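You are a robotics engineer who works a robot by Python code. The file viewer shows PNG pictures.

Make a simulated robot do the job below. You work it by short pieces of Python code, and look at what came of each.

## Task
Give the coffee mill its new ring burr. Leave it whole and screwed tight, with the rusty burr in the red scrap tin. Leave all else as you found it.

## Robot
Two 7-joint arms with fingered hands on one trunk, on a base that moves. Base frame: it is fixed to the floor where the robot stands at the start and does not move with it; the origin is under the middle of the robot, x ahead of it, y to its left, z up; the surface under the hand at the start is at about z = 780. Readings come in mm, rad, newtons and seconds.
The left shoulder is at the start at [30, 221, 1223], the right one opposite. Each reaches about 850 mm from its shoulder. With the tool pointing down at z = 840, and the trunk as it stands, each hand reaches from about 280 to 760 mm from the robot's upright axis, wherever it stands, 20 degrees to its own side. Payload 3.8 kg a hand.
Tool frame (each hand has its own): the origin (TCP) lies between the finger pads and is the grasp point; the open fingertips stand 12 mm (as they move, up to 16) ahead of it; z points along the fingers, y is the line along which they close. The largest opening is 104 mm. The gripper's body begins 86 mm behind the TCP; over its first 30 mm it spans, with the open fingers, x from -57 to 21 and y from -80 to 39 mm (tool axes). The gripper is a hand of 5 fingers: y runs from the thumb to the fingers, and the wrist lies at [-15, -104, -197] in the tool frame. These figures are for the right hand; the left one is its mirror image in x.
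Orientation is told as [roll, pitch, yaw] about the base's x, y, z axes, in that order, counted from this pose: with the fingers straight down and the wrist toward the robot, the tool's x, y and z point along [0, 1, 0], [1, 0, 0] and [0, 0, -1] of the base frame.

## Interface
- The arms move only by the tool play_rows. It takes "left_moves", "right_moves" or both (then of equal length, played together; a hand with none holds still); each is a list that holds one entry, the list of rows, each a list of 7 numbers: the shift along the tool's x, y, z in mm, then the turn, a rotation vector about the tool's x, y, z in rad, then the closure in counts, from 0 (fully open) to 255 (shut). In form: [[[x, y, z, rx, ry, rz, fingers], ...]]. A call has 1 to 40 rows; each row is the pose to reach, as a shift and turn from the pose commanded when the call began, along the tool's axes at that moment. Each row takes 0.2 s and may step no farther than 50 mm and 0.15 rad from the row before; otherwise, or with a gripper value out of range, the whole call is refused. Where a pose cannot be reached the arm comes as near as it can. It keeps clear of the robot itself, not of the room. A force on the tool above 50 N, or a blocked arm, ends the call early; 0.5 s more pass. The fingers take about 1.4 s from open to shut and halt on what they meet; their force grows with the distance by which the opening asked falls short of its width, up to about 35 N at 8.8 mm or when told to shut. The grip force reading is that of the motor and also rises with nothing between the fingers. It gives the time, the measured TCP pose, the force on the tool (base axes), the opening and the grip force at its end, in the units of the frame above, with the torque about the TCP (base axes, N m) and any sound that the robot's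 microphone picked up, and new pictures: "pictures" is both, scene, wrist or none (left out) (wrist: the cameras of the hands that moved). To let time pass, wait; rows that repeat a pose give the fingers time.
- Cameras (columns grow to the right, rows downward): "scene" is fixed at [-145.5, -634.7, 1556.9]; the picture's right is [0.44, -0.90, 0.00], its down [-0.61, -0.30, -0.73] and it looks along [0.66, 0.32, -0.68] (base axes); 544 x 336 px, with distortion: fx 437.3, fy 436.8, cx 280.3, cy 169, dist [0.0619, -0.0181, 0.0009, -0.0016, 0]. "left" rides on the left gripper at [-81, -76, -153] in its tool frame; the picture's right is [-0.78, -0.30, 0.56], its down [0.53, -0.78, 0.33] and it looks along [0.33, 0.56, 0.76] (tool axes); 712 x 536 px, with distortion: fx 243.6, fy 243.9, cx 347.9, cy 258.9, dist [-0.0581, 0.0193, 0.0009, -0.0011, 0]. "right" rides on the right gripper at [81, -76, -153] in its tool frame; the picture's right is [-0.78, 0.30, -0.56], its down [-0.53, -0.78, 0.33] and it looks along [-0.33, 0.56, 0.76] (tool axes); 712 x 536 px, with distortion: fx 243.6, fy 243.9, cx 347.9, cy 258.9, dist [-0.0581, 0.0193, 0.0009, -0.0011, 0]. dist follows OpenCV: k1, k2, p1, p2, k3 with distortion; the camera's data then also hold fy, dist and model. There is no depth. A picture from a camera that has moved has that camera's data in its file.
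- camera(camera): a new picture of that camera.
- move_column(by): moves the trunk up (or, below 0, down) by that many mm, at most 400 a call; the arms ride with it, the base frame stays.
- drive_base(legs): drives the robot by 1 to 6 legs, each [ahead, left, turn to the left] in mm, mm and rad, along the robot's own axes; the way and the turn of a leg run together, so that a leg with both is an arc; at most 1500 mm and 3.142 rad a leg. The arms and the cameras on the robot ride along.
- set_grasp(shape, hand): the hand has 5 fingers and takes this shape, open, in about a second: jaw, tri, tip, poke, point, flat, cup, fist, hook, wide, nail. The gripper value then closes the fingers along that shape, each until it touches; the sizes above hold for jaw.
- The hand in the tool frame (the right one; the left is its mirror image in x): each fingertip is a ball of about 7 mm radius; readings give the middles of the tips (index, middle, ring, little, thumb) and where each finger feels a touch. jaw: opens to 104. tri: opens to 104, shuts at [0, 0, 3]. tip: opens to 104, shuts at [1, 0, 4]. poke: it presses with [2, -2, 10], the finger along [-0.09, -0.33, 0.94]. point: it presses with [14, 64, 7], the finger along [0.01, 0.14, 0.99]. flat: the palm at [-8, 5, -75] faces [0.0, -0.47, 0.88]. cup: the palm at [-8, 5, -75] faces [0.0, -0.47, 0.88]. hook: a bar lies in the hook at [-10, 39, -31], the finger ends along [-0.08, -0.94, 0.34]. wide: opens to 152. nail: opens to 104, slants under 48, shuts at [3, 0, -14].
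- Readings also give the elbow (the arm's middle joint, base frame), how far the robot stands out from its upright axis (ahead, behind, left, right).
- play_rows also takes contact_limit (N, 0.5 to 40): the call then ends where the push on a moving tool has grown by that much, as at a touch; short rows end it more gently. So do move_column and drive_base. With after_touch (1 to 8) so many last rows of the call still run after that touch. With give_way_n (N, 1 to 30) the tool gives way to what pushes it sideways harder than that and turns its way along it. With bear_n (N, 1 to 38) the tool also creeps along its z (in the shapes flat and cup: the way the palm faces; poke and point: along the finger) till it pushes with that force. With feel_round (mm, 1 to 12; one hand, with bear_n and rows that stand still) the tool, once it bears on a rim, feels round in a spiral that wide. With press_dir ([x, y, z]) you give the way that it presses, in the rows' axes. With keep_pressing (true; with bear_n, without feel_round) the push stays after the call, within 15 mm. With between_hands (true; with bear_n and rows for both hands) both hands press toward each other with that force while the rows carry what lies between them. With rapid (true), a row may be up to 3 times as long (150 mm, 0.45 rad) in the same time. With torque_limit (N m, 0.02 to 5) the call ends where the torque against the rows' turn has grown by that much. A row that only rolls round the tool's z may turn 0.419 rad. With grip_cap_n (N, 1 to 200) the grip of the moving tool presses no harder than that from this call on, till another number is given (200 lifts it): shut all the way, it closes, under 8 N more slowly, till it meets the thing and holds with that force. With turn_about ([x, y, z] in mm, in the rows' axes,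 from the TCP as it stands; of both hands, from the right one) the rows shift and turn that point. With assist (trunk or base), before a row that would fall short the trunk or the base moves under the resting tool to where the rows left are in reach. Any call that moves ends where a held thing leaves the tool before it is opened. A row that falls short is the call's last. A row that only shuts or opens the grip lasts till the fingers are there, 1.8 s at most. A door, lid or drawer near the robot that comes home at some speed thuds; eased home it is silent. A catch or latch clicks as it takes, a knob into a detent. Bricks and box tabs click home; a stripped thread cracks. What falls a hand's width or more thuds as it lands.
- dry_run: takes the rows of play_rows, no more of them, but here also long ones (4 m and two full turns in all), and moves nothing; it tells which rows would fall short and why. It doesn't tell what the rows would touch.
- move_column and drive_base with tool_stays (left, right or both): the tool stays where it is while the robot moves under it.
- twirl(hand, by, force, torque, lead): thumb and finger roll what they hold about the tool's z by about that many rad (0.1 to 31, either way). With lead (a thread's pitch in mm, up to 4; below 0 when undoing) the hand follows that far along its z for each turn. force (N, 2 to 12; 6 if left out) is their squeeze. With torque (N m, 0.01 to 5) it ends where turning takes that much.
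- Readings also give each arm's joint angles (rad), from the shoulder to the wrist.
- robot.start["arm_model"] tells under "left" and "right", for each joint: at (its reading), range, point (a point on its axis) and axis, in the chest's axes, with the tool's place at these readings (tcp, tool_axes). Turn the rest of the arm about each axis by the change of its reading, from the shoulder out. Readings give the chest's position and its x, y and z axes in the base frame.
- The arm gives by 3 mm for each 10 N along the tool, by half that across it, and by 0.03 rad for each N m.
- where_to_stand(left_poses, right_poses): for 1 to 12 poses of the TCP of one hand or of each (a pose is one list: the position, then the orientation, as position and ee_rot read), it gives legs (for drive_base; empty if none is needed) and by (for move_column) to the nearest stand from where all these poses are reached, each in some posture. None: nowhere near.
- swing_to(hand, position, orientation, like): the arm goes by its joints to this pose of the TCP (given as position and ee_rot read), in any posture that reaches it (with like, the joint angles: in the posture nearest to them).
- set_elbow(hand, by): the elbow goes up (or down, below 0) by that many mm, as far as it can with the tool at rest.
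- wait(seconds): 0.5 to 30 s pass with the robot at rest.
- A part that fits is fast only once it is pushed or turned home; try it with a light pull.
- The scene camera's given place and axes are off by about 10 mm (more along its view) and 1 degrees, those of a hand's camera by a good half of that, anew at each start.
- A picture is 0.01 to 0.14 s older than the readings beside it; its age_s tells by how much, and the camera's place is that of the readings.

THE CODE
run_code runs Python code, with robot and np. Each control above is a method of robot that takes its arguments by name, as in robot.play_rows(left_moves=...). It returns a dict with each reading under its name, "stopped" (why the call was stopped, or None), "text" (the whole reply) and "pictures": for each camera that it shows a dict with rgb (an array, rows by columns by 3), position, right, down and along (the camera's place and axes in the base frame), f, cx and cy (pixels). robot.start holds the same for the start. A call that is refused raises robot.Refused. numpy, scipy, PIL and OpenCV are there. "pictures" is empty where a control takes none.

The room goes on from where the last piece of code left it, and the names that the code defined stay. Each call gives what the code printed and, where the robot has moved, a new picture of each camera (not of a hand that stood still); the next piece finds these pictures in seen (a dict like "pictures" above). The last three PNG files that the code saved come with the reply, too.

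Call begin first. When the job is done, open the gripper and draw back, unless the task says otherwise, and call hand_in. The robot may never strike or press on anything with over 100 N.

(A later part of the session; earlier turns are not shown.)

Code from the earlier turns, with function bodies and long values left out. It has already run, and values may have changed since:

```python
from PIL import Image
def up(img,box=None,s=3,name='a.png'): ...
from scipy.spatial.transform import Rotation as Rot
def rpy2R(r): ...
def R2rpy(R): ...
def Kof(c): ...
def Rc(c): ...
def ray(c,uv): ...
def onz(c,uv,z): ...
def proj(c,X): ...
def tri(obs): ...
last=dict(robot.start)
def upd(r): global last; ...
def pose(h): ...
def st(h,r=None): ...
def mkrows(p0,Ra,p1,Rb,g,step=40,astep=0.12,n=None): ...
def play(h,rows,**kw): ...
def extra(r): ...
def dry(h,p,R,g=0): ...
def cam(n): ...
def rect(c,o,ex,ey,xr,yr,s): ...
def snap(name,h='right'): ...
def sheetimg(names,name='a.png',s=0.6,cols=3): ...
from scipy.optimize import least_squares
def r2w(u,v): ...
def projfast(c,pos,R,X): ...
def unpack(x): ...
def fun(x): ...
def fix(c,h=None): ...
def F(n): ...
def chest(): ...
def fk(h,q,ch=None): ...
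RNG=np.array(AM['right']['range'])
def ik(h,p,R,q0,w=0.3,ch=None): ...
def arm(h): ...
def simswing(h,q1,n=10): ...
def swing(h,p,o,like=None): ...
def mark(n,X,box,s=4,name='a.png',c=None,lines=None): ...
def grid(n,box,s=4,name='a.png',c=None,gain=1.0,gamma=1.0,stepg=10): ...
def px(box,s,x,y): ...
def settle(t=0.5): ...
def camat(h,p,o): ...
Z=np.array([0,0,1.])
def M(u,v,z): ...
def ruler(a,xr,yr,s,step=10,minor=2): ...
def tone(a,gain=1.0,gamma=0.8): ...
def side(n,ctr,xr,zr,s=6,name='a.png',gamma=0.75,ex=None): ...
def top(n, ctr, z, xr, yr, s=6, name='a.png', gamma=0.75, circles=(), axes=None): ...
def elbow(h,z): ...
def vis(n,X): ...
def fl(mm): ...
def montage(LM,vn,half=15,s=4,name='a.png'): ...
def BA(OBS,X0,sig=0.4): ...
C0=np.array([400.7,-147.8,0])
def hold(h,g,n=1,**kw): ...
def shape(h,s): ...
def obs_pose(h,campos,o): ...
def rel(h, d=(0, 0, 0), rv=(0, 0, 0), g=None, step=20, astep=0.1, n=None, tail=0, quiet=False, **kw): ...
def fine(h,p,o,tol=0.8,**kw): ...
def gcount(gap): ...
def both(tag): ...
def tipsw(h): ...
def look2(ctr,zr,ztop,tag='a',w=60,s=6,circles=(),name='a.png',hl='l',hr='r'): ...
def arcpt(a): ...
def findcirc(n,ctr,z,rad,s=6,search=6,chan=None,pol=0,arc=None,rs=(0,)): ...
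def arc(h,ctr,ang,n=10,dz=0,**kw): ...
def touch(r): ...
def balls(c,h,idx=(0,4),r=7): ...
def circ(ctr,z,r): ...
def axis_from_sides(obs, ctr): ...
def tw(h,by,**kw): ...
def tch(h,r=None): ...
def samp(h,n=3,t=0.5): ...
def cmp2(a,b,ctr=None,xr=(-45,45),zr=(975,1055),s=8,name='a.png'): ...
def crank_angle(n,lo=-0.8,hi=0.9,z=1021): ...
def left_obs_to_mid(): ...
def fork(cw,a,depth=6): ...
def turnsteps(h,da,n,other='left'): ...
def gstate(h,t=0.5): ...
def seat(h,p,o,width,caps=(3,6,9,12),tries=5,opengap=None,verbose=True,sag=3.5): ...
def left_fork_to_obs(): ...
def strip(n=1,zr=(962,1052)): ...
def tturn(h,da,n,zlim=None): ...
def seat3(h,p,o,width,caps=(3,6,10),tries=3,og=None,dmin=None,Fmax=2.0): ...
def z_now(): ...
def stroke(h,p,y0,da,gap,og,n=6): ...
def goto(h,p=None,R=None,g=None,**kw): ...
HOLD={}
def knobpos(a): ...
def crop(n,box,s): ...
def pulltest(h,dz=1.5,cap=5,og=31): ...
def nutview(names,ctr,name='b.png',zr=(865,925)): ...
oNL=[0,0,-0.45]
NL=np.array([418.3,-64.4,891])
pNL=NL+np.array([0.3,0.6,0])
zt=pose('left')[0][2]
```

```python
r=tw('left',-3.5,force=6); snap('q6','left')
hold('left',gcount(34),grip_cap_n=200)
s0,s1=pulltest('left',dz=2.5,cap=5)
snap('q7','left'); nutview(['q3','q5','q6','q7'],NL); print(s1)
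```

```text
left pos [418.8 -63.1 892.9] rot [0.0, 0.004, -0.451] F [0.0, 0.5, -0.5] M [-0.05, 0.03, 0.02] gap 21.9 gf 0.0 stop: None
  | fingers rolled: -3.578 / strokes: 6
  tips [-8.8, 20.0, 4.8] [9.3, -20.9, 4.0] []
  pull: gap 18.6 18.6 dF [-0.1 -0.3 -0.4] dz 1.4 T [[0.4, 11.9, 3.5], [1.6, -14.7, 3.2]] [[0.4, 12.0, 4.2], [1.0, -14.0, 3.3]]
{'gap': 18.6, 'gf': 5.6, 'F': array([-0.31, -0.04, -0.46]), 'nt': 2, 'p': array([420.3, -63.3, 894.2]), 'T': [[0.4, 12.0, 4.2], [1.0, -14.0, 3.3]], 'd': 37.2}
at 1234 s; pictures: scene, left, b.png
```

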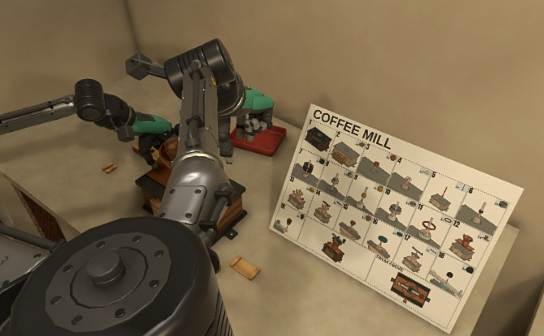

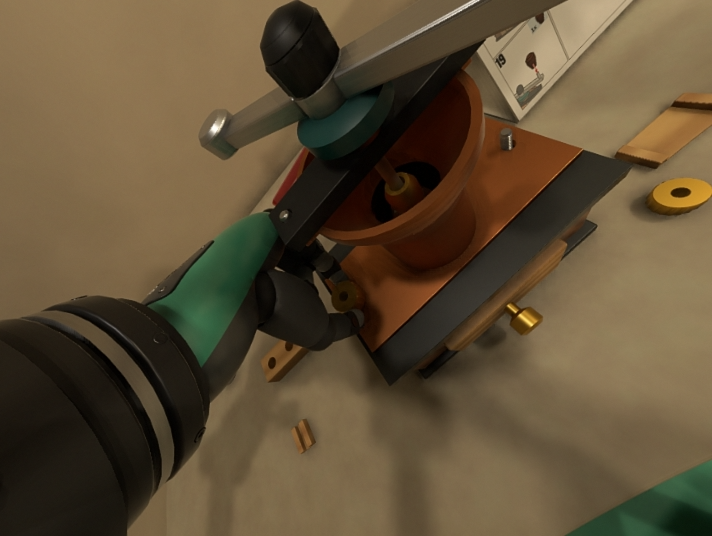

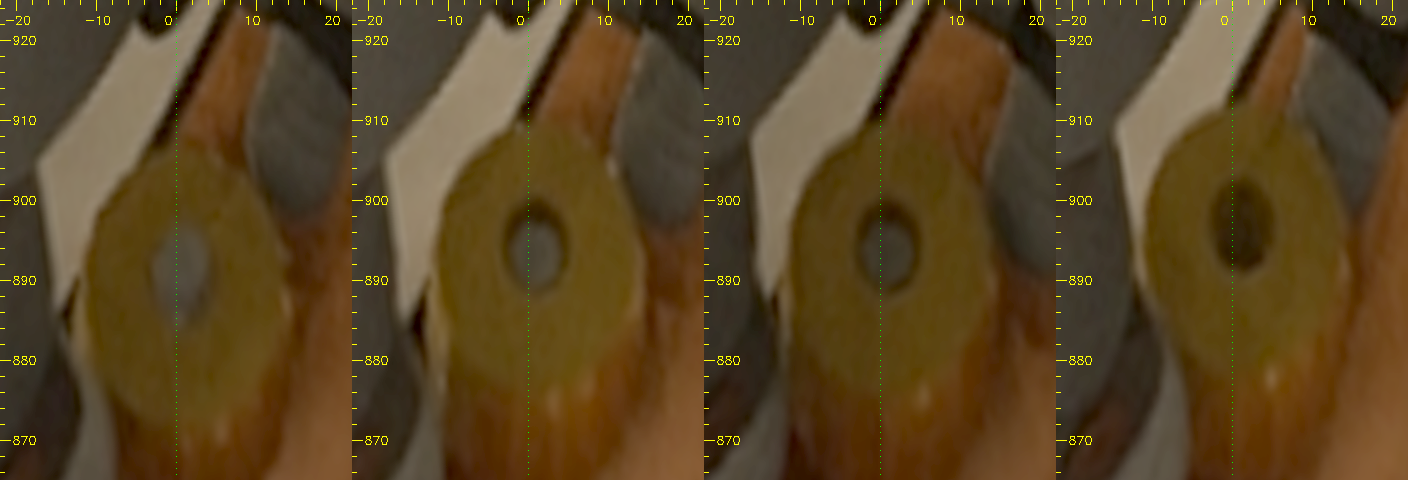

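```python
HOLD['left']=True
for i in range(3):
    rel('left',[0,0,6],step=3,quiet=True); s=gstate('left'); print(s)
    if np.linalg.norm(s['F'])>3: raise SystemExit
goto('left',[415,-35,918],oNL,step=8,quiet=True)
goto('left',[335,35,915],oNL,step=15,quiet=True)
goto('left',[335,35,812],oNL,step=15); arm('left'); print(gstate('left'))
r=rel('left',[0,0,-26],step=2,contact_limit=1.5,quiet=True); print(r['stopped'],gstate('left'))
```

```text
{'gap': 18.6, 'gf': 4.9, 'F': array([-0.02,  0.5 , -0.98]), 'nt': 2, 'p': array([418.8, -63.4, 900.3]), 'T': [[-0.1, 11.9, 3.4], [0.6, -13.7, 2.7]], 'd': 37.2}
{'gap': 18.6, 'gf': 4.9, 'F': array([ 0.03, -0.1 , -0.26]), 'nt': 2, 'p': array([419.5, -63.7, 906.5]), 'T': [[0.1, 12.3, 4.2], [-0.2, -14.2, 3.0]], 'd': 37.2}
{'gap': 18.6, 'gf': 4.9, 'F': array([-0.08, -0.08, -0.01]), 'nt': 2, 'p': array([418.2, -65.8, 912.7]), 'T': [[-0.1, 12.0, 3.7], [0.8, -13.5, 4.0]], 'd': 37.2}
left pos [335.6  34.8 812.5] rot [0.005, -0.006, -0.454] F [0.4, 0.5, 0.1] M [0.02, -0.02, -0.02] gap 18.6 gf 5.4 stop: None
  | left joints allow a turn about the tool's z of: [3.316, -1.571]
left q [0.26, 0.456, -0.852, 1.765, 0.188, -0.983, 0.478] elbow [22.0, 329.6, 1036.3]
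{'gap': 18.6, 'gf': 4.5, 'F': array([ 0.04,  0.02, -0.58]), 'nt': 2, 'p': array([335.4,  34.7, 812.8]), 'T': [[0.2, 12.2, 4.3], [0.5, -13.7, 2.6]], 'd': 37.2}
stopped in row 12 (left hand): the force on the tool changed by as much as was asked; the commanded pose now lies on the row's line, as far along as the tool got {'gap': 18.2, 'gf': 5.2, 'F': array([-0.37,  0.32,  0.6 ]), 'nt': 2, 'p': array([336.8,  33.3, 791.8]), 'T': [[-0.8, 13.1, 4.9], [0.5, -14.5, 3.8]], 'd': 37.2}
at 1247 s; pictures: scene, left
```

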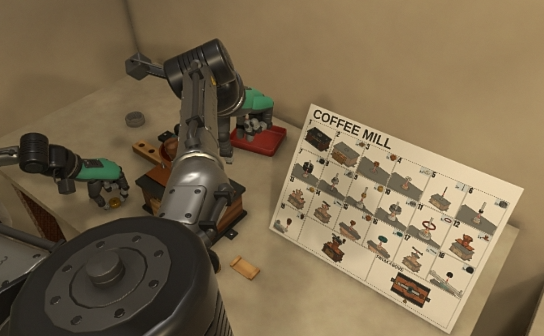

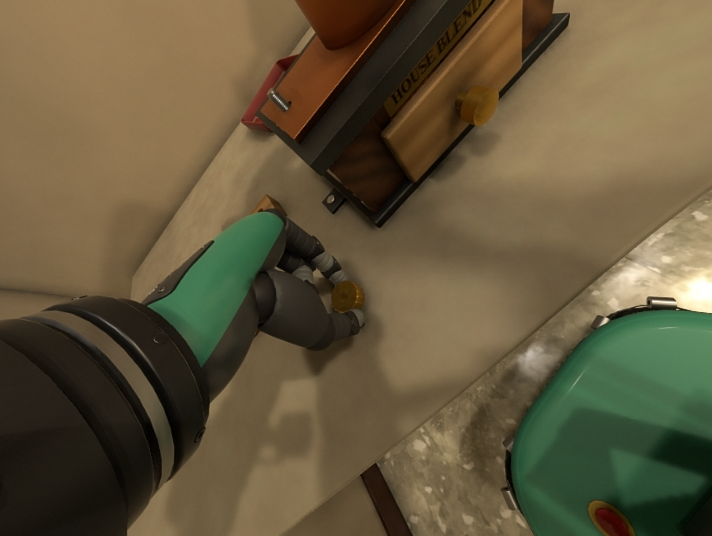

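```python
HOLD['left']=False
hold('left',gcount(36),grip_cap_n=200)
rel('left',[0,0,40],step=10,quiet=True); snap('q8','left')
NUT2,rr,v=findcirc('q8',[336,34,792],792,13,search=5,rs=(-0.5,0,0.5)); print(NUT2,rr,v)
goto('left',[400,90,960],[0,0,-0.3],step=25); snap('q9','left')
def Rside(psi,pitch=0.0,h='right'):
    # tool z horizontal along azimuth psi (pitched down by pitch), index side up
    z=np.array([np.cos(psi)*np.cos(pitch),np.sin(psi)*np.cos(pitch),-np.sin(pitch)])
    y=np.array([np.sin(psi),-np.cos(psi),0]) if h=='right' else np.array([-np.sin(psi),np.cos(psi),0])
    return np.array([np.cross(y,z),y,z]).T
for psi in (-0.2,0.2,0.5,0.8,1.1):
    R=Rside(psi); q,e=ik('right',C0+Z*940,R,np.array([0.3,0.6,-0.3,1.8,0,0,0])); p,_,pts,_=fk('right',q); print(psi,np.round(R2rpy(R),2),q.round(2),round(e,1),'elbow',pts[3].round(),'wrist',pts[5].round())
print(RNG)
P=lambda p,o:[*map(float,p),*map(float,o)]
r=robot.where_to_stand(left_poses=[P([619.5,206.5,795],[0,0,0]),P([400.7,-147.8,900],[0,0,-0.5]),P([720,-145,810],[0,0,-0.5])]); print(r['text'])
r=robot.where_to_stand(left_poses=[P([619.5,206.5,795],[0,0,0]),P([400.7,-147.8,900],[0,0,-0.5])]); print(r['text'])
```

```text
[335.    31.25 792.  ] 13 0.6816034886162613
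left pos [401.5  89.3 958.8] rot [-0.002, 0.003, -0.305] F [-0.1, -0.6, 0.2] M [-0.02, 0.03, 0.01] gap 36.3 gf 0.0 stop: None
  | left joints allow a turn about the tool's z of: [3.316, -1.396]
-0.2 [ 1.57  0.   -1.77] [-0.11 -0.39 -0.22  1.37  1.05  1.14  0.25] 0.0 elbow [ -69. -106. 1026.] wrist [228.  -6. 925.]
0.2 [ 1.57  0.   -1.37] [-0.27 -0.15 -0.26  1.64  1.14  0.72  0.28] 0.0 elbow [-119. -170. 1012.] wrist [187. -85. 925.]
0.5 [ 1.57  0.   -1.07] [-0.33 -0.04 -0.17  1.74  0.98  0.36  0.52] 0.0 elbow [-135. -206. 1011.] wrist [ 178. -151.  925.]
0.8 [ 1.57  0.   -0.77] [-0.27  0.3  -0.25  1.73  0.83  0.24  0.96] 0.0 elbow [-116. -302. 1018.] wrist [ 188. -217.  925.]
1.1 [ 1.57  0.   -0.47] [-0.02  0.74 -0.59  1.64  0.77  0.38  1.42] 0.0 elbow [ -48. -407. 1068.] wrist [ 218. -276.  925.]
[[-1.15  2.97]
 [-0.4   2.57]
 [-2.57  2.57]
 [ 0.03  2.51]
 [-2.86  2.86]
 [-2.01  2.01]
 [-3.    3.  ]]
legs: [[75.0, -75.0, 0.0], [0.0, 0.0, -0.262]]
by: -300.0
legs: []
by: -300.0
at 1252 s; pictures: scene, left
```

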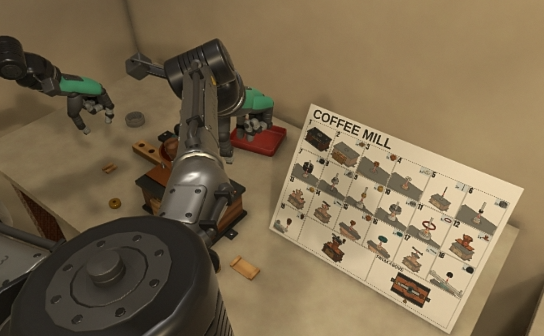

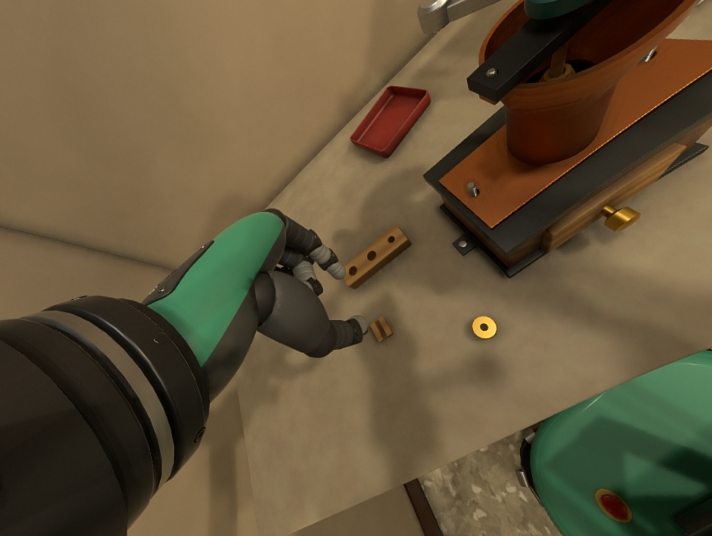

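```python
goto('left',[480,200,960],[0,0,0],step=25,quiet=True)
goto('right',[330,-360,1000],[0,0,0.3],step=25,quiet=True)
r=upd(robot.move_column(by=-160,tool_stays='both')); extra(r); print(r['chest position'],r['chest axes']); st('left'); st('right'); arm('left'); arm('right')
shape('left','tri'); hold('left',gcount(68))
dry('left',[619.5,206.5,795],[0,0,0])
```

```text
[-60.1, 0.6, 1131.1] [[0.9861, 0.0, -0.1659], [0.0, 1.0, 0.0001], [0.1659, -0.0001, 0.9861]]
left pos [480.  200.5 961.5] rot [0.002, -0.002, 0.003] F [0.3, -0.7, -0.5] M [0.0, 0.01, 0.03] gap 36.3 gf 0.1 stop: None
right pos [ 329.7 -361.  1001.2] rot [-0.003, -0.004, 0.298] F [0.4, 0.4, 0.0] M [0.0, 0.02, -0.02] gap 46.7 gf 0.0 stop: None
left q [0.892, 0.559, -0.391, 1.95, 0.552, -1.765, 0.531] elbow [168.7, 367.0, 951.8]
right q [0.941, 2.028, -0.695, 2.244, 1.862, -0.824, 0.066] elbow [-85.0, -492.5, 1223.3]
every row is in reach
left fingertips at the last pose, as now bent (base frame): [[661.0, 198.0, 791.0], [661.0, 216.0, 791.0], [613.0, 232.0, 850.0], [612.0, 243.0, 857.0], [579.0, 207.0, 792.0]]
at 1260 s; pictures: scene, right, left
```

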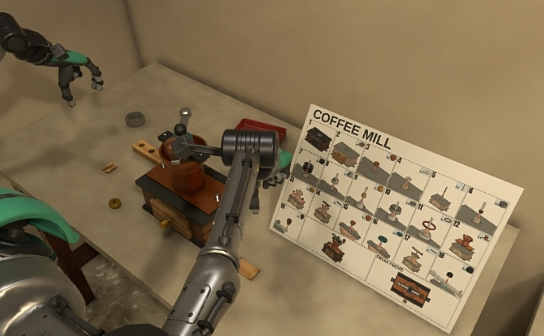

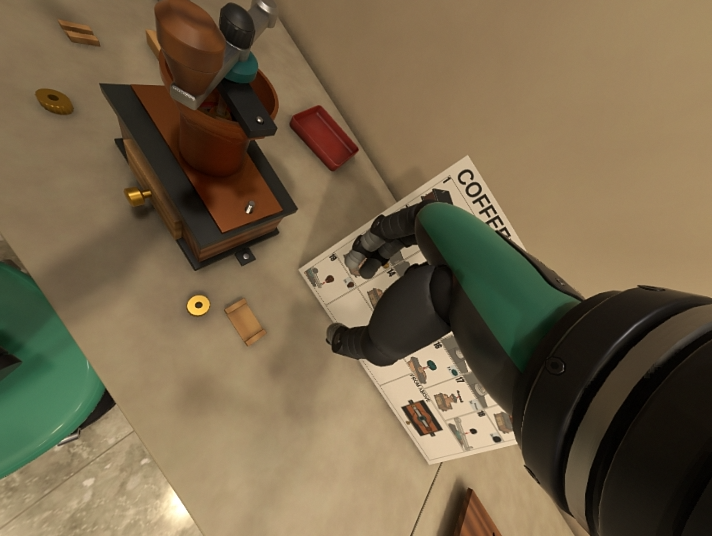

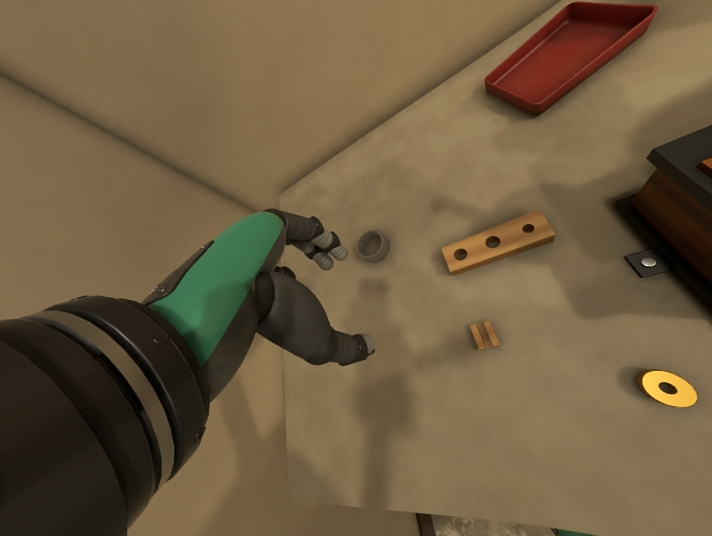

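```python
goto('left',[600,230,860],[0,0,0],step=25); snap('w0','left'); arm('left')
goto('left',[619.5,206.5,825],[0,0,0],step=15); settle(); snap('w1','left'); arm('left')
for n in ('w0','w1'):
    for z in (800,803): print(n,z,findcirc(n,[619.5,206.5,z],z,24,search=6,rs=(-1,-0.5,0,0.5)))
Image.fromarray(np.hstack([top(n,[619.5,206.5],802,(-40,40),(-40,40),s=8,name=None,circles=(24,26),gamma=0.6) for n in ('w0','w1')])).save('a.png')
```

```text
left pos [600.9 229.7 860.4] rot [0.003, 0.001, 0.003] F [-0.1, 0.1, 0.3] M [0.03, 0.0, -0.01] gap 67.3 gf 0.0 stop: None
  | left joints allow a turn about the tool's z of: [1.222, -1.571]
left q [0.988, 0.431, -0.476, 1.339, 0.475, -1.333, 0.326] elbow [195.5, 330.9, 955.4]
left pos [618.7 206.9 824.7] rot [0.003, 0.003, 0.003] F [0.1, 0.0, -0.3] M [0.02, -0.01, 0.02] gap 67.3 gf 0.0 stop: None
  | left joints allow a turn about the tool's z of: [1.047, -1.222]
left q [1.007, 0.351, -0.52, 1.196, 0.422, -1.23, 0.335] elbow [203.2, 307.2, 959.7]
w0 800 (array([621.25, 208.5 , 800.  ]), 23.5, np.float64(0.5936939751857305))
w0 803 (array([620.25, 207.5 , 803.  ]), 23, np.float64(0.6023385681383561))
w1 800 (array([625.  , 209.75, 800.  ]), 23.5, np.float64(0.6089904003665285))
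w1 803 (array([623.5 , 208.25, 803.  ]), 23, np.float64(0.610541478100763))
at 1264 s; pictures: scene, left, a.png
```

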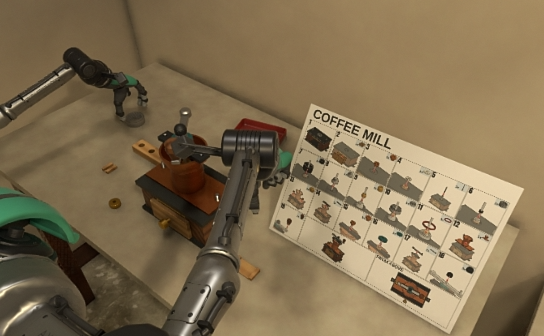

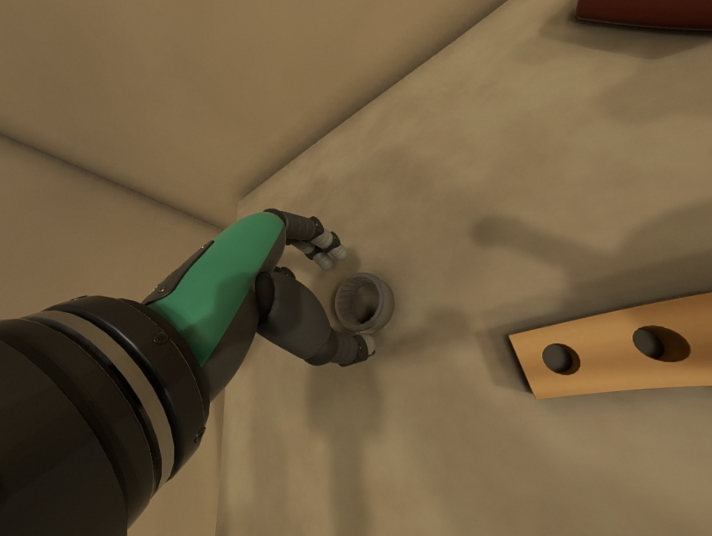

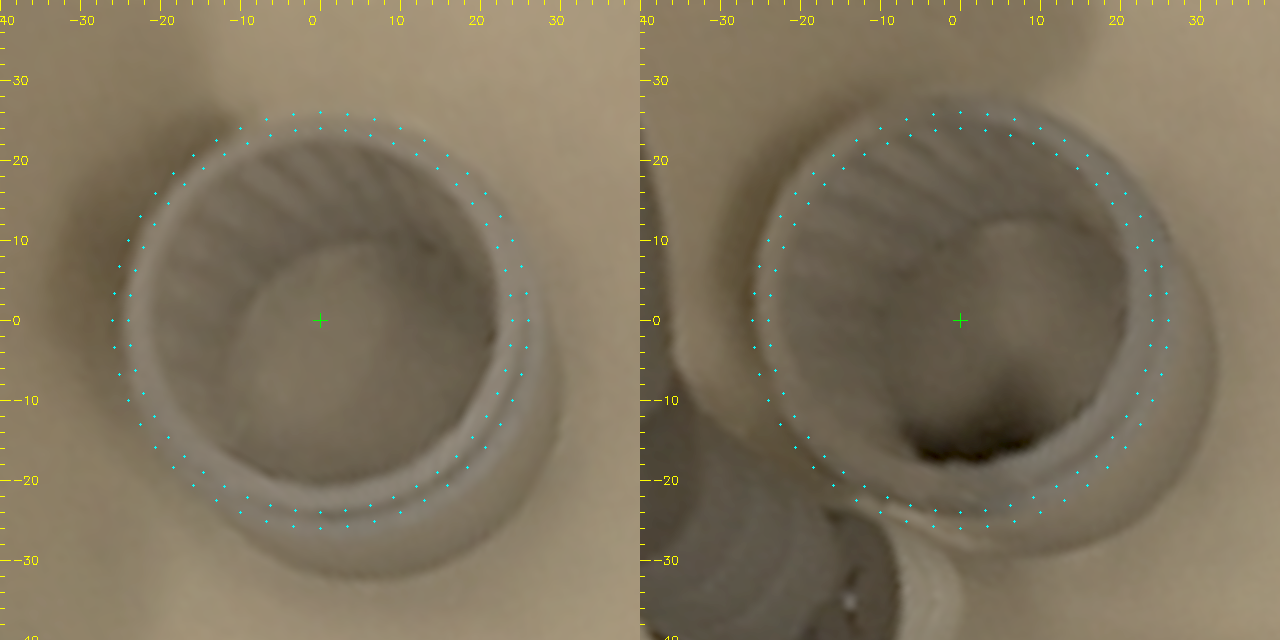

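```python
pB=np.array([620.8,206.8,796.5])
goto('left',pB+Z*15,[0,0,0],step=8,quiet=True)
goto('left',pB,[0,0,0],step=4,contact_limit=2.5,quiet=True)
ok=seat3('left',pB,[0,0,0],52,caps=(3,7),og=64,dmin=55)
print(gstate('left'))
if ok:
    HOLD['left']=True
    rel('left',[0,0,30],step=8,quiet=True); print(gstate('left',1.0)); snap('w2','left')
```

```text
try 0 cap 3 gap 49.7 gf 2.9 d 65.0 F [-0.19 -0.29  0.01] nt 3 [620.7 206.9 796.2] ok
  try 0 cap 7 gap 47.8 gf 7.0 d 61.7 F [ 0.27  0.06 -0.09] nt 3 [620.8 206.8 796.5] ok
{'gap': 47.8, 'gf': 6.9, 'F': array([ 0.32, -0.22, -0.11]), 'nt': 3, 'p': array([620.8, 206.9, 796.5]), 'T': [[-8.4, 25.6, 3.8], [6.0, 25.4, 3.2], [-0.3, -27.4, 3.4]], 'd': 61.7}
{'gap': 47.8, 'gf': 7.2, 'F': array([-0.08,  0.31, -1.47]), 'nt': 3, 'p': array([621.8, 207.6, 825.9]), 'T': [[-8.2, 26.6, 3.7], [7.0, 26.7, 3.7], [0.5, -27.2, 3.1]], 'd': 61.7}
at 1274 s; pictures: scene, left
```

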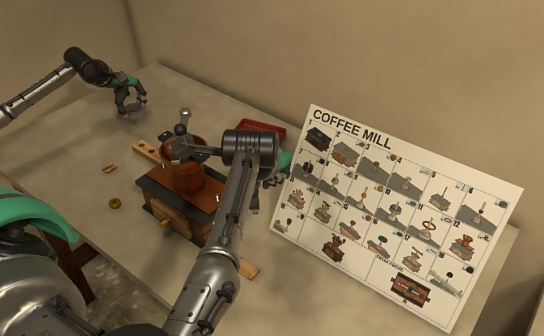

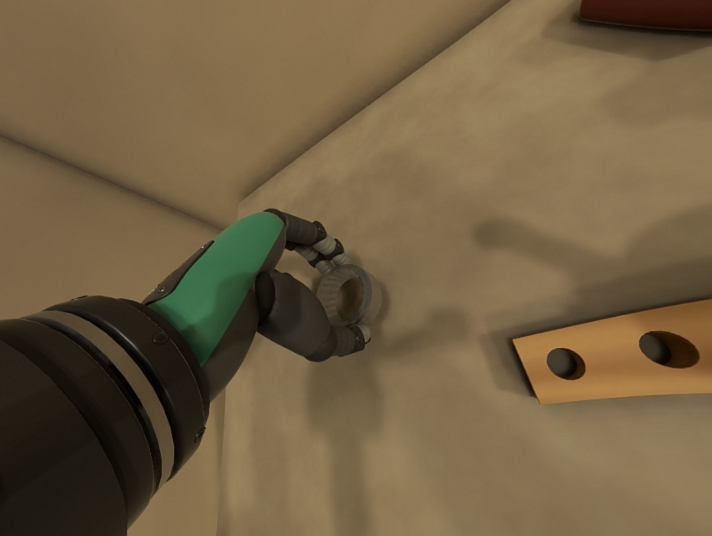

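```python
goto('left',[560,225,850],[0,0,0],step=20,quiet=True)
goto('left',[410,230,850],[0,0,0],step=20,quiet=True); arm('left')
goto('left',[410,230,806],[0,0,0],step=10,quiet=True); print(gstate('left'))
r=rel('left',[0,0,-14],step=2,contact_limit=2,quiet=True); print(r['stopped'],gstate('left'))
HOLD['left']=False
hold('left',gcount(64),grip_cap_n=200)
pS1=pose('left')[0].copy()
rel('left',[0,0,45],step=10,quiet=True); snap('w3','left'); print(findcirc('w3',[410,230,802],802,24,search=6,rs=(-1,-0.5,0,0.5)))
goto('left',[420,200,980],[0,0,-0.2],step=25,quiet=True)
r=upd(robot.move_column(by=160,tool_stays='both')); extra(r); print(r['chest position'],r['chest axes']); arm('left'); arm('right')
```

```text
left q [0.387, 0.754, -0.274, 2.19, 0.515, -1.492, 0.592] elbow [53.1, 412.6, 919.6]
{'gap': 47.4, 'gf': 6.5, 'F': array([ 0.08,  0.13, -1.38]), 'nt': 3, 'p': array([409.2, 229.9, 804.9]), 'T': [[-8.1, 25.6, 4.3], [6.4, 25.9, 3.1], [-0.4, -26.7, 3.7]], 'd': 64.4}
stopped in row 7 (left hand): the force on the tool changed by as much as was asked; the commanded pose now lies on the row's line, as far along as the tool got {'gap': 47.1, 'gf': 6.9, 'F': array([ 0.23,  0.11, -0.34]), 'nt': 3, 'p': array([410.6, 230.6, 795.5]), 'T': [[-8.6, 25.5, 4.8], [7.1, 25.9, 3.9], [0.4, -26.9, 2.5]], 'd': 64.4}
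(array([409.75, 232.75, 802.  ]), 24, np.float64(0.5766549959707006))
[-102.8, -1.2, 1293.5] [[0.9997, 0.0, -0.0237], [0.0, 1.0, 0.0001], [0.0237, -0.0001, 0.9997]]
left q [0.4, 0.67, -0.428, 1.929, 0.572, -1.323, 0.377] elbow [47.9, 392.2, 1085.4]
right q [0.588, 1.695, -0.923, 2.093, 1.311, -0.574, 0.267] elbow [-52.9, -513.6, 1316.1]
at 1289 s; pictures: scene, left
```

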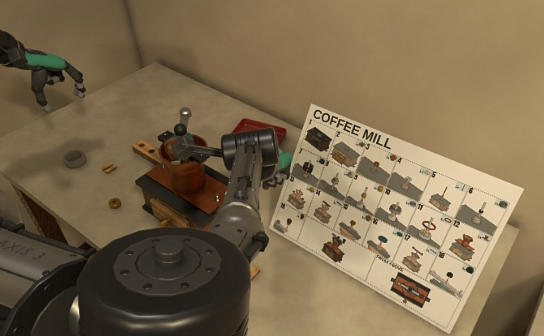

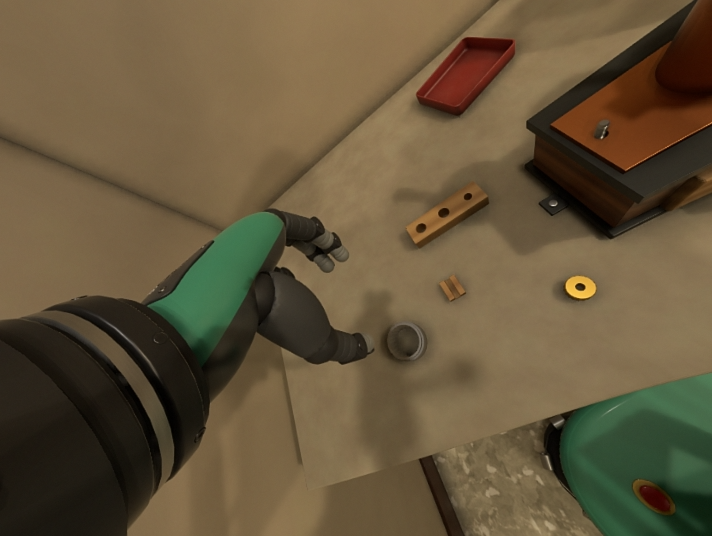

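```python
PSI=0.35; RG=Rside(PSI); zg=RG[:,2]
pG=C0+Z*940
def ikel(h,p,R,q0,el,w=0.15):
    def f(q):
        pp,RR,pts,_=fk(h,q)
        return np.r_[pp-p,Rot.from_matrix(RR@R.T).as_rotvec()*200,0.02*(pts[3]-el),w*(q-q0)]
    s=least_squares(f,np.clip(q0,RNG[:,0]+1e-3,RNG[:,1]-1e-3),bounds=(RNG[:,0],RNG[:,1]),max_nfev=100)
    return s.x,np.linalg.norm(s.fun[:6])
q=np.array([-0.2,0.5,-0.5,1.8,1.2,0.8,0.6])
for name,p in (('start',np.array([280,-330,960.])),('pre',pG-zg*110),('grasp',pG),('lift',pG+Z*100),('park',np.array([300,-420,1040.])),('low',np.array([290,-470,880.]))):
    q,e=ikel('right',p,RG,q,np.array([-100,-380,1060])); _,_,pts,_=fk('right',q); print(name,q.round(2),round(e,1),'elbow',pts[3].round(),'wrist',pts[5].round())
    if name=='start': qstart=q.copy()
simswing('right',qstart)
```

```text
start [-0.75  0.79 -0.19  2.04  1.59  0.92  0.63] 0.1 elbow [-188. -426. 1122.] wrist [  59. -299.  945.]
pre [-0.25  0.7  -0.83  1.95  1.69  1.25  0.35] 0.0 elbow [-108. -393. 1058.] wrist [  76. -155.  925.]
grasp [ 0.01  0.47 -0.81  1.71  1.78  1.1   0.24] 0.0 elbow [ -47. -336. 1022.] wrist [ 180. -117.  925.]
lift [-0.03  0.52 -0.7   2.04  1.96  1.11 -0.08] 0.0 elbow [ -54. -350. 1028.] wrist [ 180. -117. 1025.]
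park [ 1.59  1.78 -2.57  2.16  1.99  1.16  0.87] 0.0 elbow [-107. -512. 1268.] wrist [  79. -390. 1025.]
low [-0.59  0.63  0.04  1.48  1.    0.68  1.33] 0.0 elbow [-174. -395. 1083.] wrist [  69. -440.  865.]
0.0 [ 330. -362.  998.] [-0.  -0.   0.3] wrist [ 233. -408. 1195.] elbow [ -55. -515. 1313.]
0.1 [ 339. -302.  984.] [ 0.17 -0.11  0.31] wrist [ 236. -386. 1164.] elbow [ -40. -515. 1290.]
0.2 [ 344. -249.  978.] [ 0.36 -0.2   0.27] wrist [ 233. -366. 1133.] elbow [ -32. -513. 1263.]
0.3 [ 346. -207.  979.] [ 0.56 -0.28  0.18] wrist [ 224. -348. 1102.] elbow [ -31. -508. 1235.]
0.4 [ 347. -179.  984.] [ 0.78 -0.33  0.03] wrist [ 212. -332. 1074.] elbow [ -36. -502. 1208.]
0.5 [ 349. -166.  991.] [ 0.99 -0.33 -0.14] wrist [ 195. -319. 1047.] elbow [ -49. -494. 1182.]
0.6 [ 349. -171.  995.] [ 1.19 -0.3  -0.34] wrist [ 175. -309. 1022.] elbow [ -68. -483. 1159.]
0.7 [ 347. -193.  995.] [ 1.35 -0.23 -0.55] wrist [ 151. -302.  999.] elbow [ -93. -471. 1140.]
0.8 [ 337. -229.  988.] [ 1.46 -0.15 -0.77] wrist [ 124. -298.  978.] elbow [-122. -458. 1128.]
0.9 [ 316. -276.  975.] [ 1.54 -0.07 -0.99] wrist [  93. -297.  960.] elbow [-154. -442. 1121.]
1.0 [ 280. -330.  960.] [ 1.57 -0.   -1.22] wrist [  59. -299.  945.] elbow [-188. -426. 1122.]
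at 1289 s; pictures: none, as the robot has not moved
```

```python
shape('right','jaw'); hold('right',gcount(88),grip_cap_n=200)
r=dry('right',[310,-370,990],RG)
```

```text
right hand would fall short: row 10, 11, 12, 13, 14, 15, 16, 17, 18 (row 10: joint 3 at its end (1 is at the shoulder); short by 1.0 mm and 0.122 rad; another posture of the arm reaches the last pose; with assist the robot looks for a place from which the rows are in reach)
right fingertips at the last pose, as now bent (base frame): [[331.0, -417.0, 997.0], [331.0, -417.0, 980.0], [327.0, -419.0, 963.0], [312.0, -425.0, 949.0], [295.0, -321.0, 991.0]]
at 1292 s; pictures: scene, right
```

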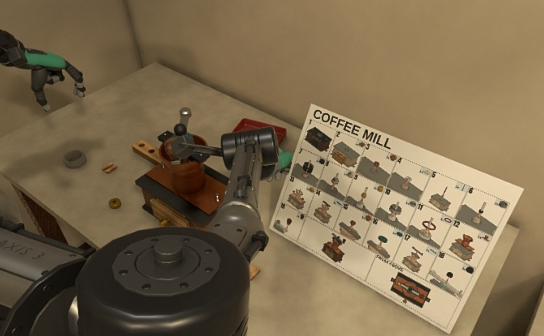

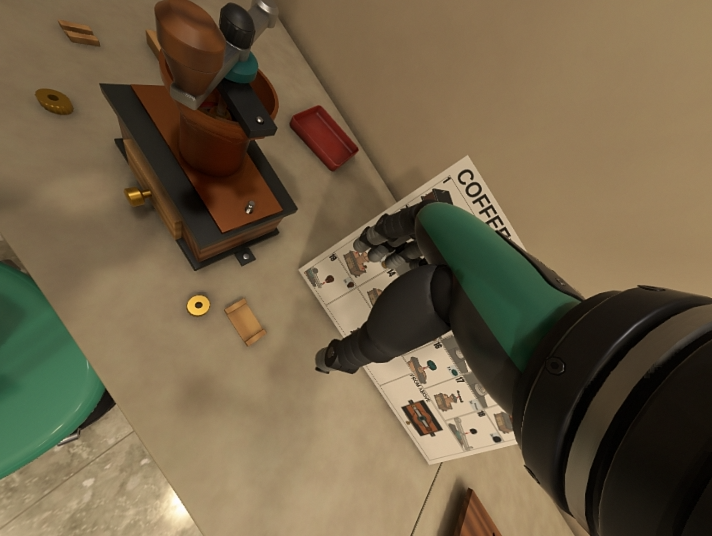

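```python
from scipy.spatial.transform import Slerp
def planpath(h,p1,R1,el1,n=4,show=True):
    if np.ndim(R1)==1: R1=rpy2R(R1)
    p0,R0=pose(h); q=np.array(last[h+'_joint angles']); el0=np.array(last[h+'_elbow']); sl=Slerp([0,1],Rot.from_matrix([R0,R1])); out=[]
    for t in np.linspace(0,1,n+1)[1:]:
        p=p0+(np.array(p1)-p0)*t; R=sl(t).as_matrix(); qp=q
        q,e=ikel(h,p,R,q,el0+(np.array(el1)-el0)*t,w=0.1); _,_,pts,_=fk(h,q); pm,Rm,_,_=fk(h,(q+qp)/2)
        if show: print(round(t,2),p.round(),'q',q.round(2),round(e,1),'elbow',pts[3].round(),'wrist',pts[5].round(),'mid',pm.round())
        out.append((p,R,q))
    return out
def runpath(h,path):
    for p,R,q in path:
        r=upd(robot.swing_to(hand=h,position=[float(x) for x in p],orientation=[float(x) for x in R2rpy(R)],like=[float(x) for x in q]))
        if r['stopped']: print('!!',r['stopped']); break
    st(h); arm(h); extra(r)
path=planpath('right',[310,-330,990],RG,[-150,-420,1090],n=5)
```

```text
0.2 [ 326. -355.  997.] q [ 1.55  1.8  -1.97  2.14  1.18 -0.32  0.54] 0.0 elbow [-104. -513. 1283.] wrist [ 188. -427. 1158.] mid [ 327. -371.  999.]
0.4 [ 322. -349.  995.] q [ 1.89  1.96 -2.41  2.16  0.22 -0.11  1.6 ] 0.0 elbow [-145. -500. 1245.] wrist [ 146. -427. 1109.] mid [ 328. -367.  996.]
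0.6 [ 318. -342.  994.] q [ 1.89  1.99 -2.57  2.22 -0.97 -0.36  3.  ] 14.7 elbow [-155. -496. 1238.] wrist [ 114. -398. 1077.] mid [ 316. -353.  982.]
0.8 [ 314. -336.  992.] q [ 1.88  2.06 -2.57  2.34 -0.72 -0.51  3.  ] 56.6 elbow [-173. -488. 1235.] wrist [  98. -371. 1089.] mid [ 314. -343. 1012.]
1.0 [ 310. -330.  990.] q [ 1.94  2.24 -2.57  2.41 -0.48 -0.49  3.  ] 99.3 elbow [-214. -461. 1213.] wrist [  82. -367. 1104.] mid [ 303. -353. 1030.]
at 1292 s; pictures: none, as the robot has not moved
```

```python
p,R=pose('right')
q,e=ikel('right',p,R,np.array([0.5,0.9,-0.7,2.0,0.9,-1.2,0.6]),np.array([0,-440,1130])); print(q.round(2),e); simswing('right',q,5)
```

```text
[-0.22  0.86  0.32  2.1   1.01 -1.24 -0.08] 0.05047036765492496
0.0 [ 329. -362.  999.] [ 0.  -0.   0.3] wrist [ 233. -408. 1196.] elbow [ -55. -515. 1313.]
0.2 [ 348. -313. 1003.] [-0.02 -0.01  0.44] wrist [ 256. -367. 1199.] elbow [ -30. -513. 1274.]
0.4 [ 360. -283. 1011.] [-0.03 -0.04  0.51] wrist [ 267. -345. 1204.] elbow [ -20. -506. 1229.]
0.6 [ 365. -281. 1017.] [-0.03 -0.06  0.5 ] wrist [ 268. -344. 1208.] elbow [ -25. -492. 1184.]
0.8 [ 358. -308. 1014.] [-0.02 -0.05  0.43] wrist [ 258. -366. 1206.] elbow [ -46. -474. 1142.]
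1.0 [ 330. -361.  999.] [-0.  -0.   0.3] wrist [ 234. -406. 1196.] elbow [ -81. -450. 1109.]
at 1292 s; pictures: none, as the robot has not moved
```

```python
elbow('right',1130); st('right')
path=planpath('right',[310,-330,990],RG,[-150,-420,1090],n=5)
```

```text
right q [2.318, 1.752, -2.531, 2.094, 1.241, -0.78, 0.168] elbow [-74.7, -510.8, 1251.4]
  | right hand out of reach, approached as far as the arm can: row 1
right pos [ 330.  -360.8  998.5] rot [-0.001, -0.002, 0.298] F [0.2, 0.6, 0.3] M [0.01, 0.02, 0.01] gap 89.4 gf 0.2 stop: None
0.2 [ 326. -355.  997.] q [ 2.17  1.94 -2.46  2.13  1.22 -0.5   0.34] 0.0 elbow [-125. -500. 1227.] wrist [ 189. -427. 1158.] mid [ 329. -354.  996.]
0.4 [ 322. -348.  995.] q [ 2.13  2.09 -2.56  2.16  0.98 -0.2   0.73] 0.0 elbow [-164. -482. 1207.] wrist [ 146. -426. 1109.] mid [ 326. -353.  994.]
0.6 [ 318. -342.  993.] q [ 1.79  1.88 -2.57  2.16  1.87  0.5   0.23] 0.0 elbow [-129. -504. 1256.] wrist [ 112. -402. 1057.] mid [ 318. -318. 1007.]
0.8 [ 314. -336.  992.] q [-0.87  0.88  0.14  2.14  1.71  0.53  0.33] 0.0 elbow [-188. -449. 1158.] wrist [  92. -358. 1009.] mid [ 345. -159. 1014.]
1.0 [ 310. -330.  990.] q [-0.7   0.79 -0.13  2.1   1.71  0.85  0.51] 0.0 elbow [-179. -425. 1119.] wrist [  89. -299.  975.] mid [ 313. -335.  991.]
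at 1295 s; pictures: scene
```

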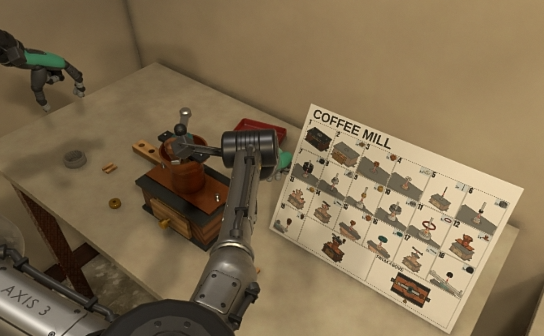

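```python
elbow('right',1312)
goto('right',[330,-400,1110],[0,0,0.3],step=25); arm('right')
p,R=pose('right')
q,e=ikel('right',p,R,np.array([0.5,0.9,-0.7,2.0,0.9,-1.2,0.6]),np.array([50,-470,1180])); print(q.round(2),e); simswing('right',q,5)
```

```text
right q [1.127, 1.665, -1.438, 2.087, 1.285, -0.623, 0.244] elbow [-59.7, -514.1, 1303.2]
right pos [ 329.1 -399.1 1109.5] rot [-0.002, -0.003, 0.3] F [0.6, -0.7, 0.6] M [-0.02, 0.0, 0.03] gap 89.4 gf 0.1 stop: None
  | right joints allow a turn about the tool's z of: [1.745, -2.967]
right q [1.25, 1.773, -1.229, 2.059, 1.634, -0.894, -0.002] elbow [-88.2, -510.0, 1314.6]
[-0.02  0.93  0.48  2.06  1.18 -1.54 -0.11] 0.066330822533763
0.0 [ 329. -400. 1110.] [ 0.  -0.   0.3] wrist [ 233. -445. 1307.] elbow [ -89. -513. 1314.]
0.2 [ 353. -353. 1125.] [-0.1   0.03  0.47] wrist [ 264. -394. 1326.] elbow [ -42. -514. 1303.]
0.4 [ 368. -316. 1136.] [-0.14  0.02  0.58] wrist [ 278. -360. 1336.] elbow [  -8. -508. 1270.]
0.6 [ 373. -306. 1143.] [-0.13 -0.01  0.59] wrist [ 279. -357. 1339.] elbow [   5. -498. 1224.]
0.8 [ 364. -335. 1136.] [-0.07 -0.03  0.5 ] wrist [ 267. -388. 1330.] elbow [  -7. -483. 1174.]
1.0 [ 329. -399. 1110.] [-0.  -0.   0.3] wrist [ 233. -444. 1307.] elbow [ -44. -463. 1130.]
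at 1299 s; pictures: scene, right
```

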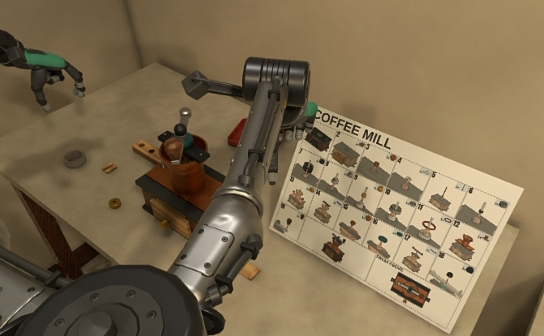

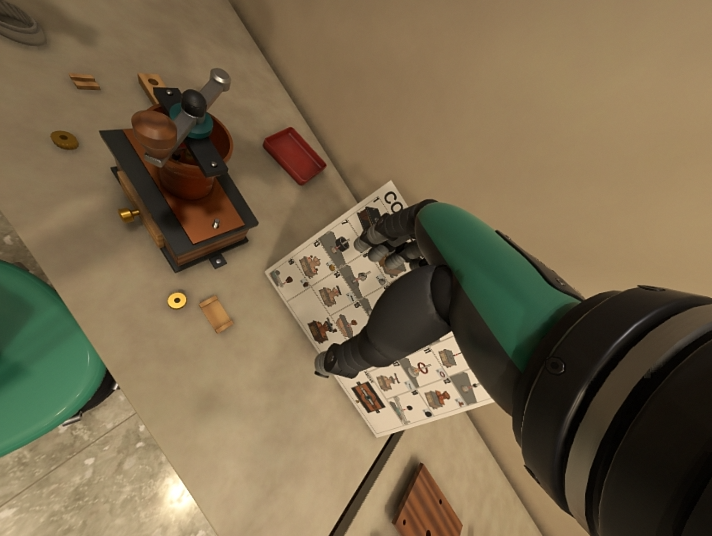

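```python
swing('right',p,R,like=q)
path=planpath('right',[310,-320,1000],RG,[-140,-400,1070],n=5)
```

```text
right pos [ 328.2 -399.3 1108.7] rot [0.004, -0.008, 0.297] F [-0.5, 0.3, 0.0] M [-0.02, 0.02, -0.01] gap 89.4 gf 0.1 stop: None
right q [-0.026, 0.927, 0.487, 2.063, 1.185, -1.536, -0.112] elbow [-44.4, -463.4, 1128.8]
0.2 [ 325. -383. 1087.] q [-0.34  0.77  0.67  2.16  1.23 -1.22  0.08] 0.0 elbow [-109. -438. 1103.] wrist [ 187. -457. 1247.] mid [ 330. -386. 1095.]
0.4 [ 321. -368. 1065.] q [-0.59  0.63  0.7   2.23  1.25 -0.8   0.26] 0.1 elbow [-173. -408. 1098.] wrist [ 144. -446. 1178.] mid [ 326. -371. 1073.]
0.6 [ 317. -352. 1043.] q [-0.82  0.6   0.56  2.26  1.1  -0.28  0.63] 0.1 elbow [-218. -398. 1121.] wrist [ 111. -412. 1106.] mid [ 324. -360. 1051.]
0.8 [ 314. -336. 1022.] q [-0.81  0.48  0.31  2.23 -1.19 -0.15  3.  ] 0.1 elbow [-231. -364. 1103.] wrist [  92. -357. 1039.] mid [ 319. -371. 1021.]
1.0 [ 310. -320. 1000.] q [-0.72  0.72 -0.1   2.14  1.7   0.8   0.44] 0.0 elbow [-190. -411. 1112.] wrist [  89. -289.  985.] mid [ 291. -213. 1048.]
at 1302 s; pictures: scene
```

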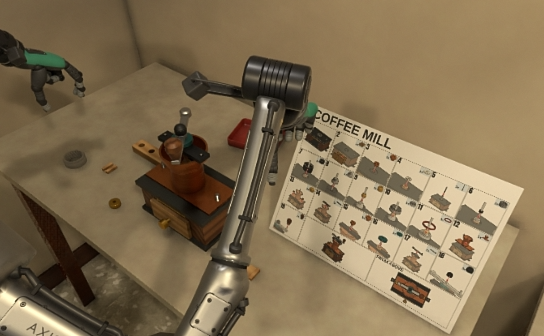

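```python
path=[path[0],path[1],path[2],path[4]]
for t in (0.25,0.5,0.75): print(fk('right',path[2][2]*(1-t)+path[3][2]*t)[0].round())
runpath('right',path)
snap('g0','right')
```

```text
[ 329. -318. 1054.]
[ 332. -305. 1053.]
[ 327. -308. 1036.]
right pos [ 311.  -320.1 1000.4] rot [1.572, 0.002, -1.22] F [0.1, 0.4, 0.1] M [-0.02, 0.03, 0.02] gap 89.4 gf 0.1 stop: None
right q [-0.717, 0.672, -0.079, 2.138, 1.688, 0.759, 0.433] elbow [-197.2, -401.2, 1108.6]
at 1307 s; pictures: scene, right
```

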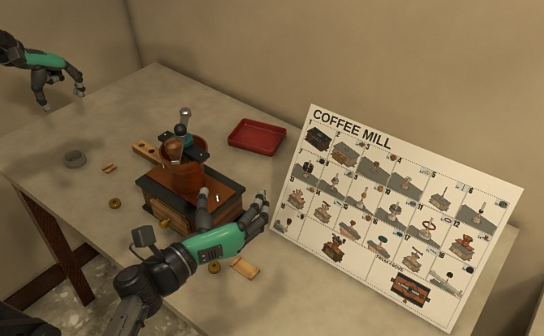

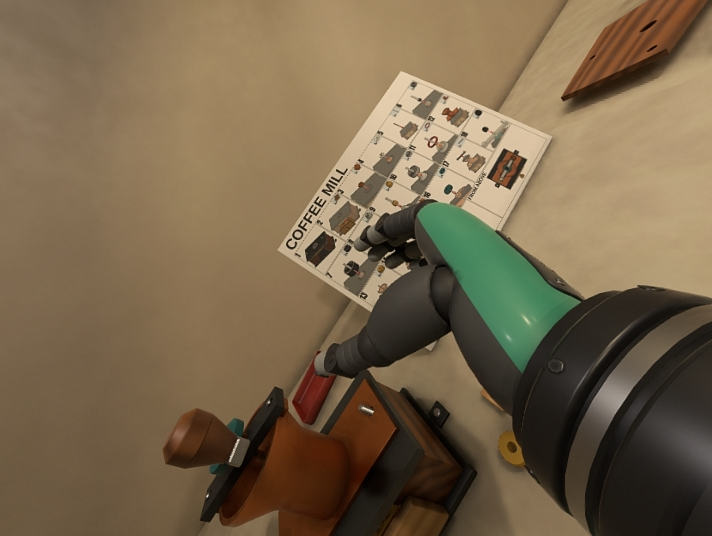

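```python
goto('right',[305,-310,945],RG,step=20,quiet=True)
r=dry('right',pG+Z*3-zg*85,RG)
if 'every row' in r['text']:
    goto('right',pG+Z*3-zg*85,RG,step=15,contact_limit=4); arm('right')
# left observer: camera left of the mill, low, looking at the hopper
for o,cp in (([0,-0.9,-1.3],[370,170,930]),):
    p=obs_pose('left',cp,o); print(p, rpy2R(o)@np.array([0.33,0.56,0.76])); dry('left',p,o)
```

```text
every row is in reach
right fingertips at the last pose, as now bent (base frame): [[341.0, -225.0, 948.0], [341.0, -225.0, 931.0], [337.0, -227.0, 914.0], [322.0, -233.0, 900.0], [305.0, -128.0, 942.0]]
right pos [ 319.1 -178.2  942.3] rot [1.571, 0.002, -1.219] F [0.4, -0.1, -0.7] M [-0.02, 0.0, -0.02] gap 89.4 gf 0.1 stop: None
  | right joints allow a turn about the tool's z of: [1.222, -6.283]
right q [-0.457, 0.349, -0.459, 1.911, 1.429, 0.869, 0.321] elbow [-167.0, -309.9, 1034.6]
[492.74  30.67 894.43] [ 0.57 -0.82 -0.03]
every row is in reach
left fingertips at the last pose, as now bent (base frame): [[491.0, 2.0, 922.0], [509.0, 7.0, 922.0], [504.0, 84.0, 924.0], [514.0, 93.0, 926.0], [487.0, 53.0, 861.0]]
at 1314 s; pictures: scene, right
```

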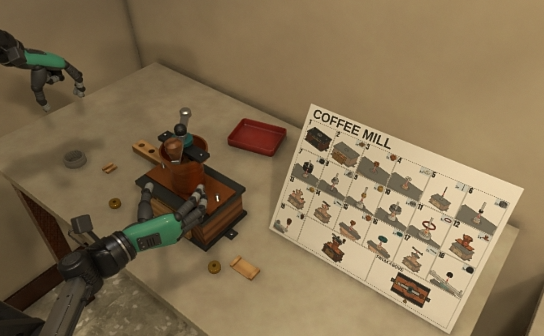

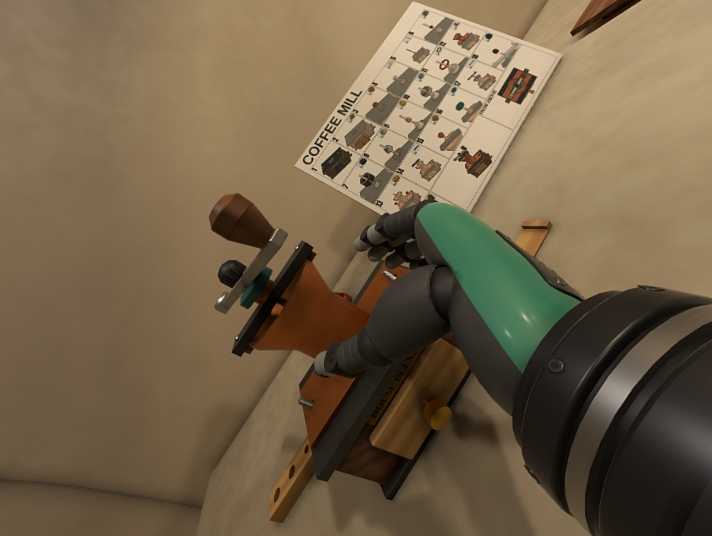

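```python
oO=[0,-0.9,-0.72]; pO=obs_pose('left',[335,75,920],oO); print(pO, pO+rpy2R(oO)@np.array([15,-104,-197]))
hold('left',gcount(6))
goto('left',pO+np.array([0,60,70]),oO,step=25,quiet=True)
goto('left',pO,oO,step=15,contact_limit=4); arm('left')
hold('right',gcount(96))
goto('right',pG+Z*2-zg*30,RG,step=8,contact_limit=3); 
both('g1')
```

```text
[514.03  25.72 884.43] [359.3  181.38 925.42]
left pos [512.8  25.7 883.7] rot [-0.001, -0.896, -0.723] F [0.2, 0.7, 0.2] M [-0.01, 0.01, -0.02] gap 4.1 gf 0.0 stop: None
  | left joints allow a turn about the tool's z of: [4.712, -2.443]
left q [0.829, 0.503, -1.489, 1.082, 1.012, 0.527, 0.051] elbow [131.8, 336.2, 1110.9]
right pos [ 372.9 -157.   941.4] rot [1.571, 0.002, -1.219] F [-1.2, 0.0, 0.5] M [0.02, 0.0, 0.0] gap 96.2 gf 0.1 stop: None
  | right joints allow a turn about the tool's z of: [1.047, -6.283]
at 1325 s; pictures: scene, right, left
```

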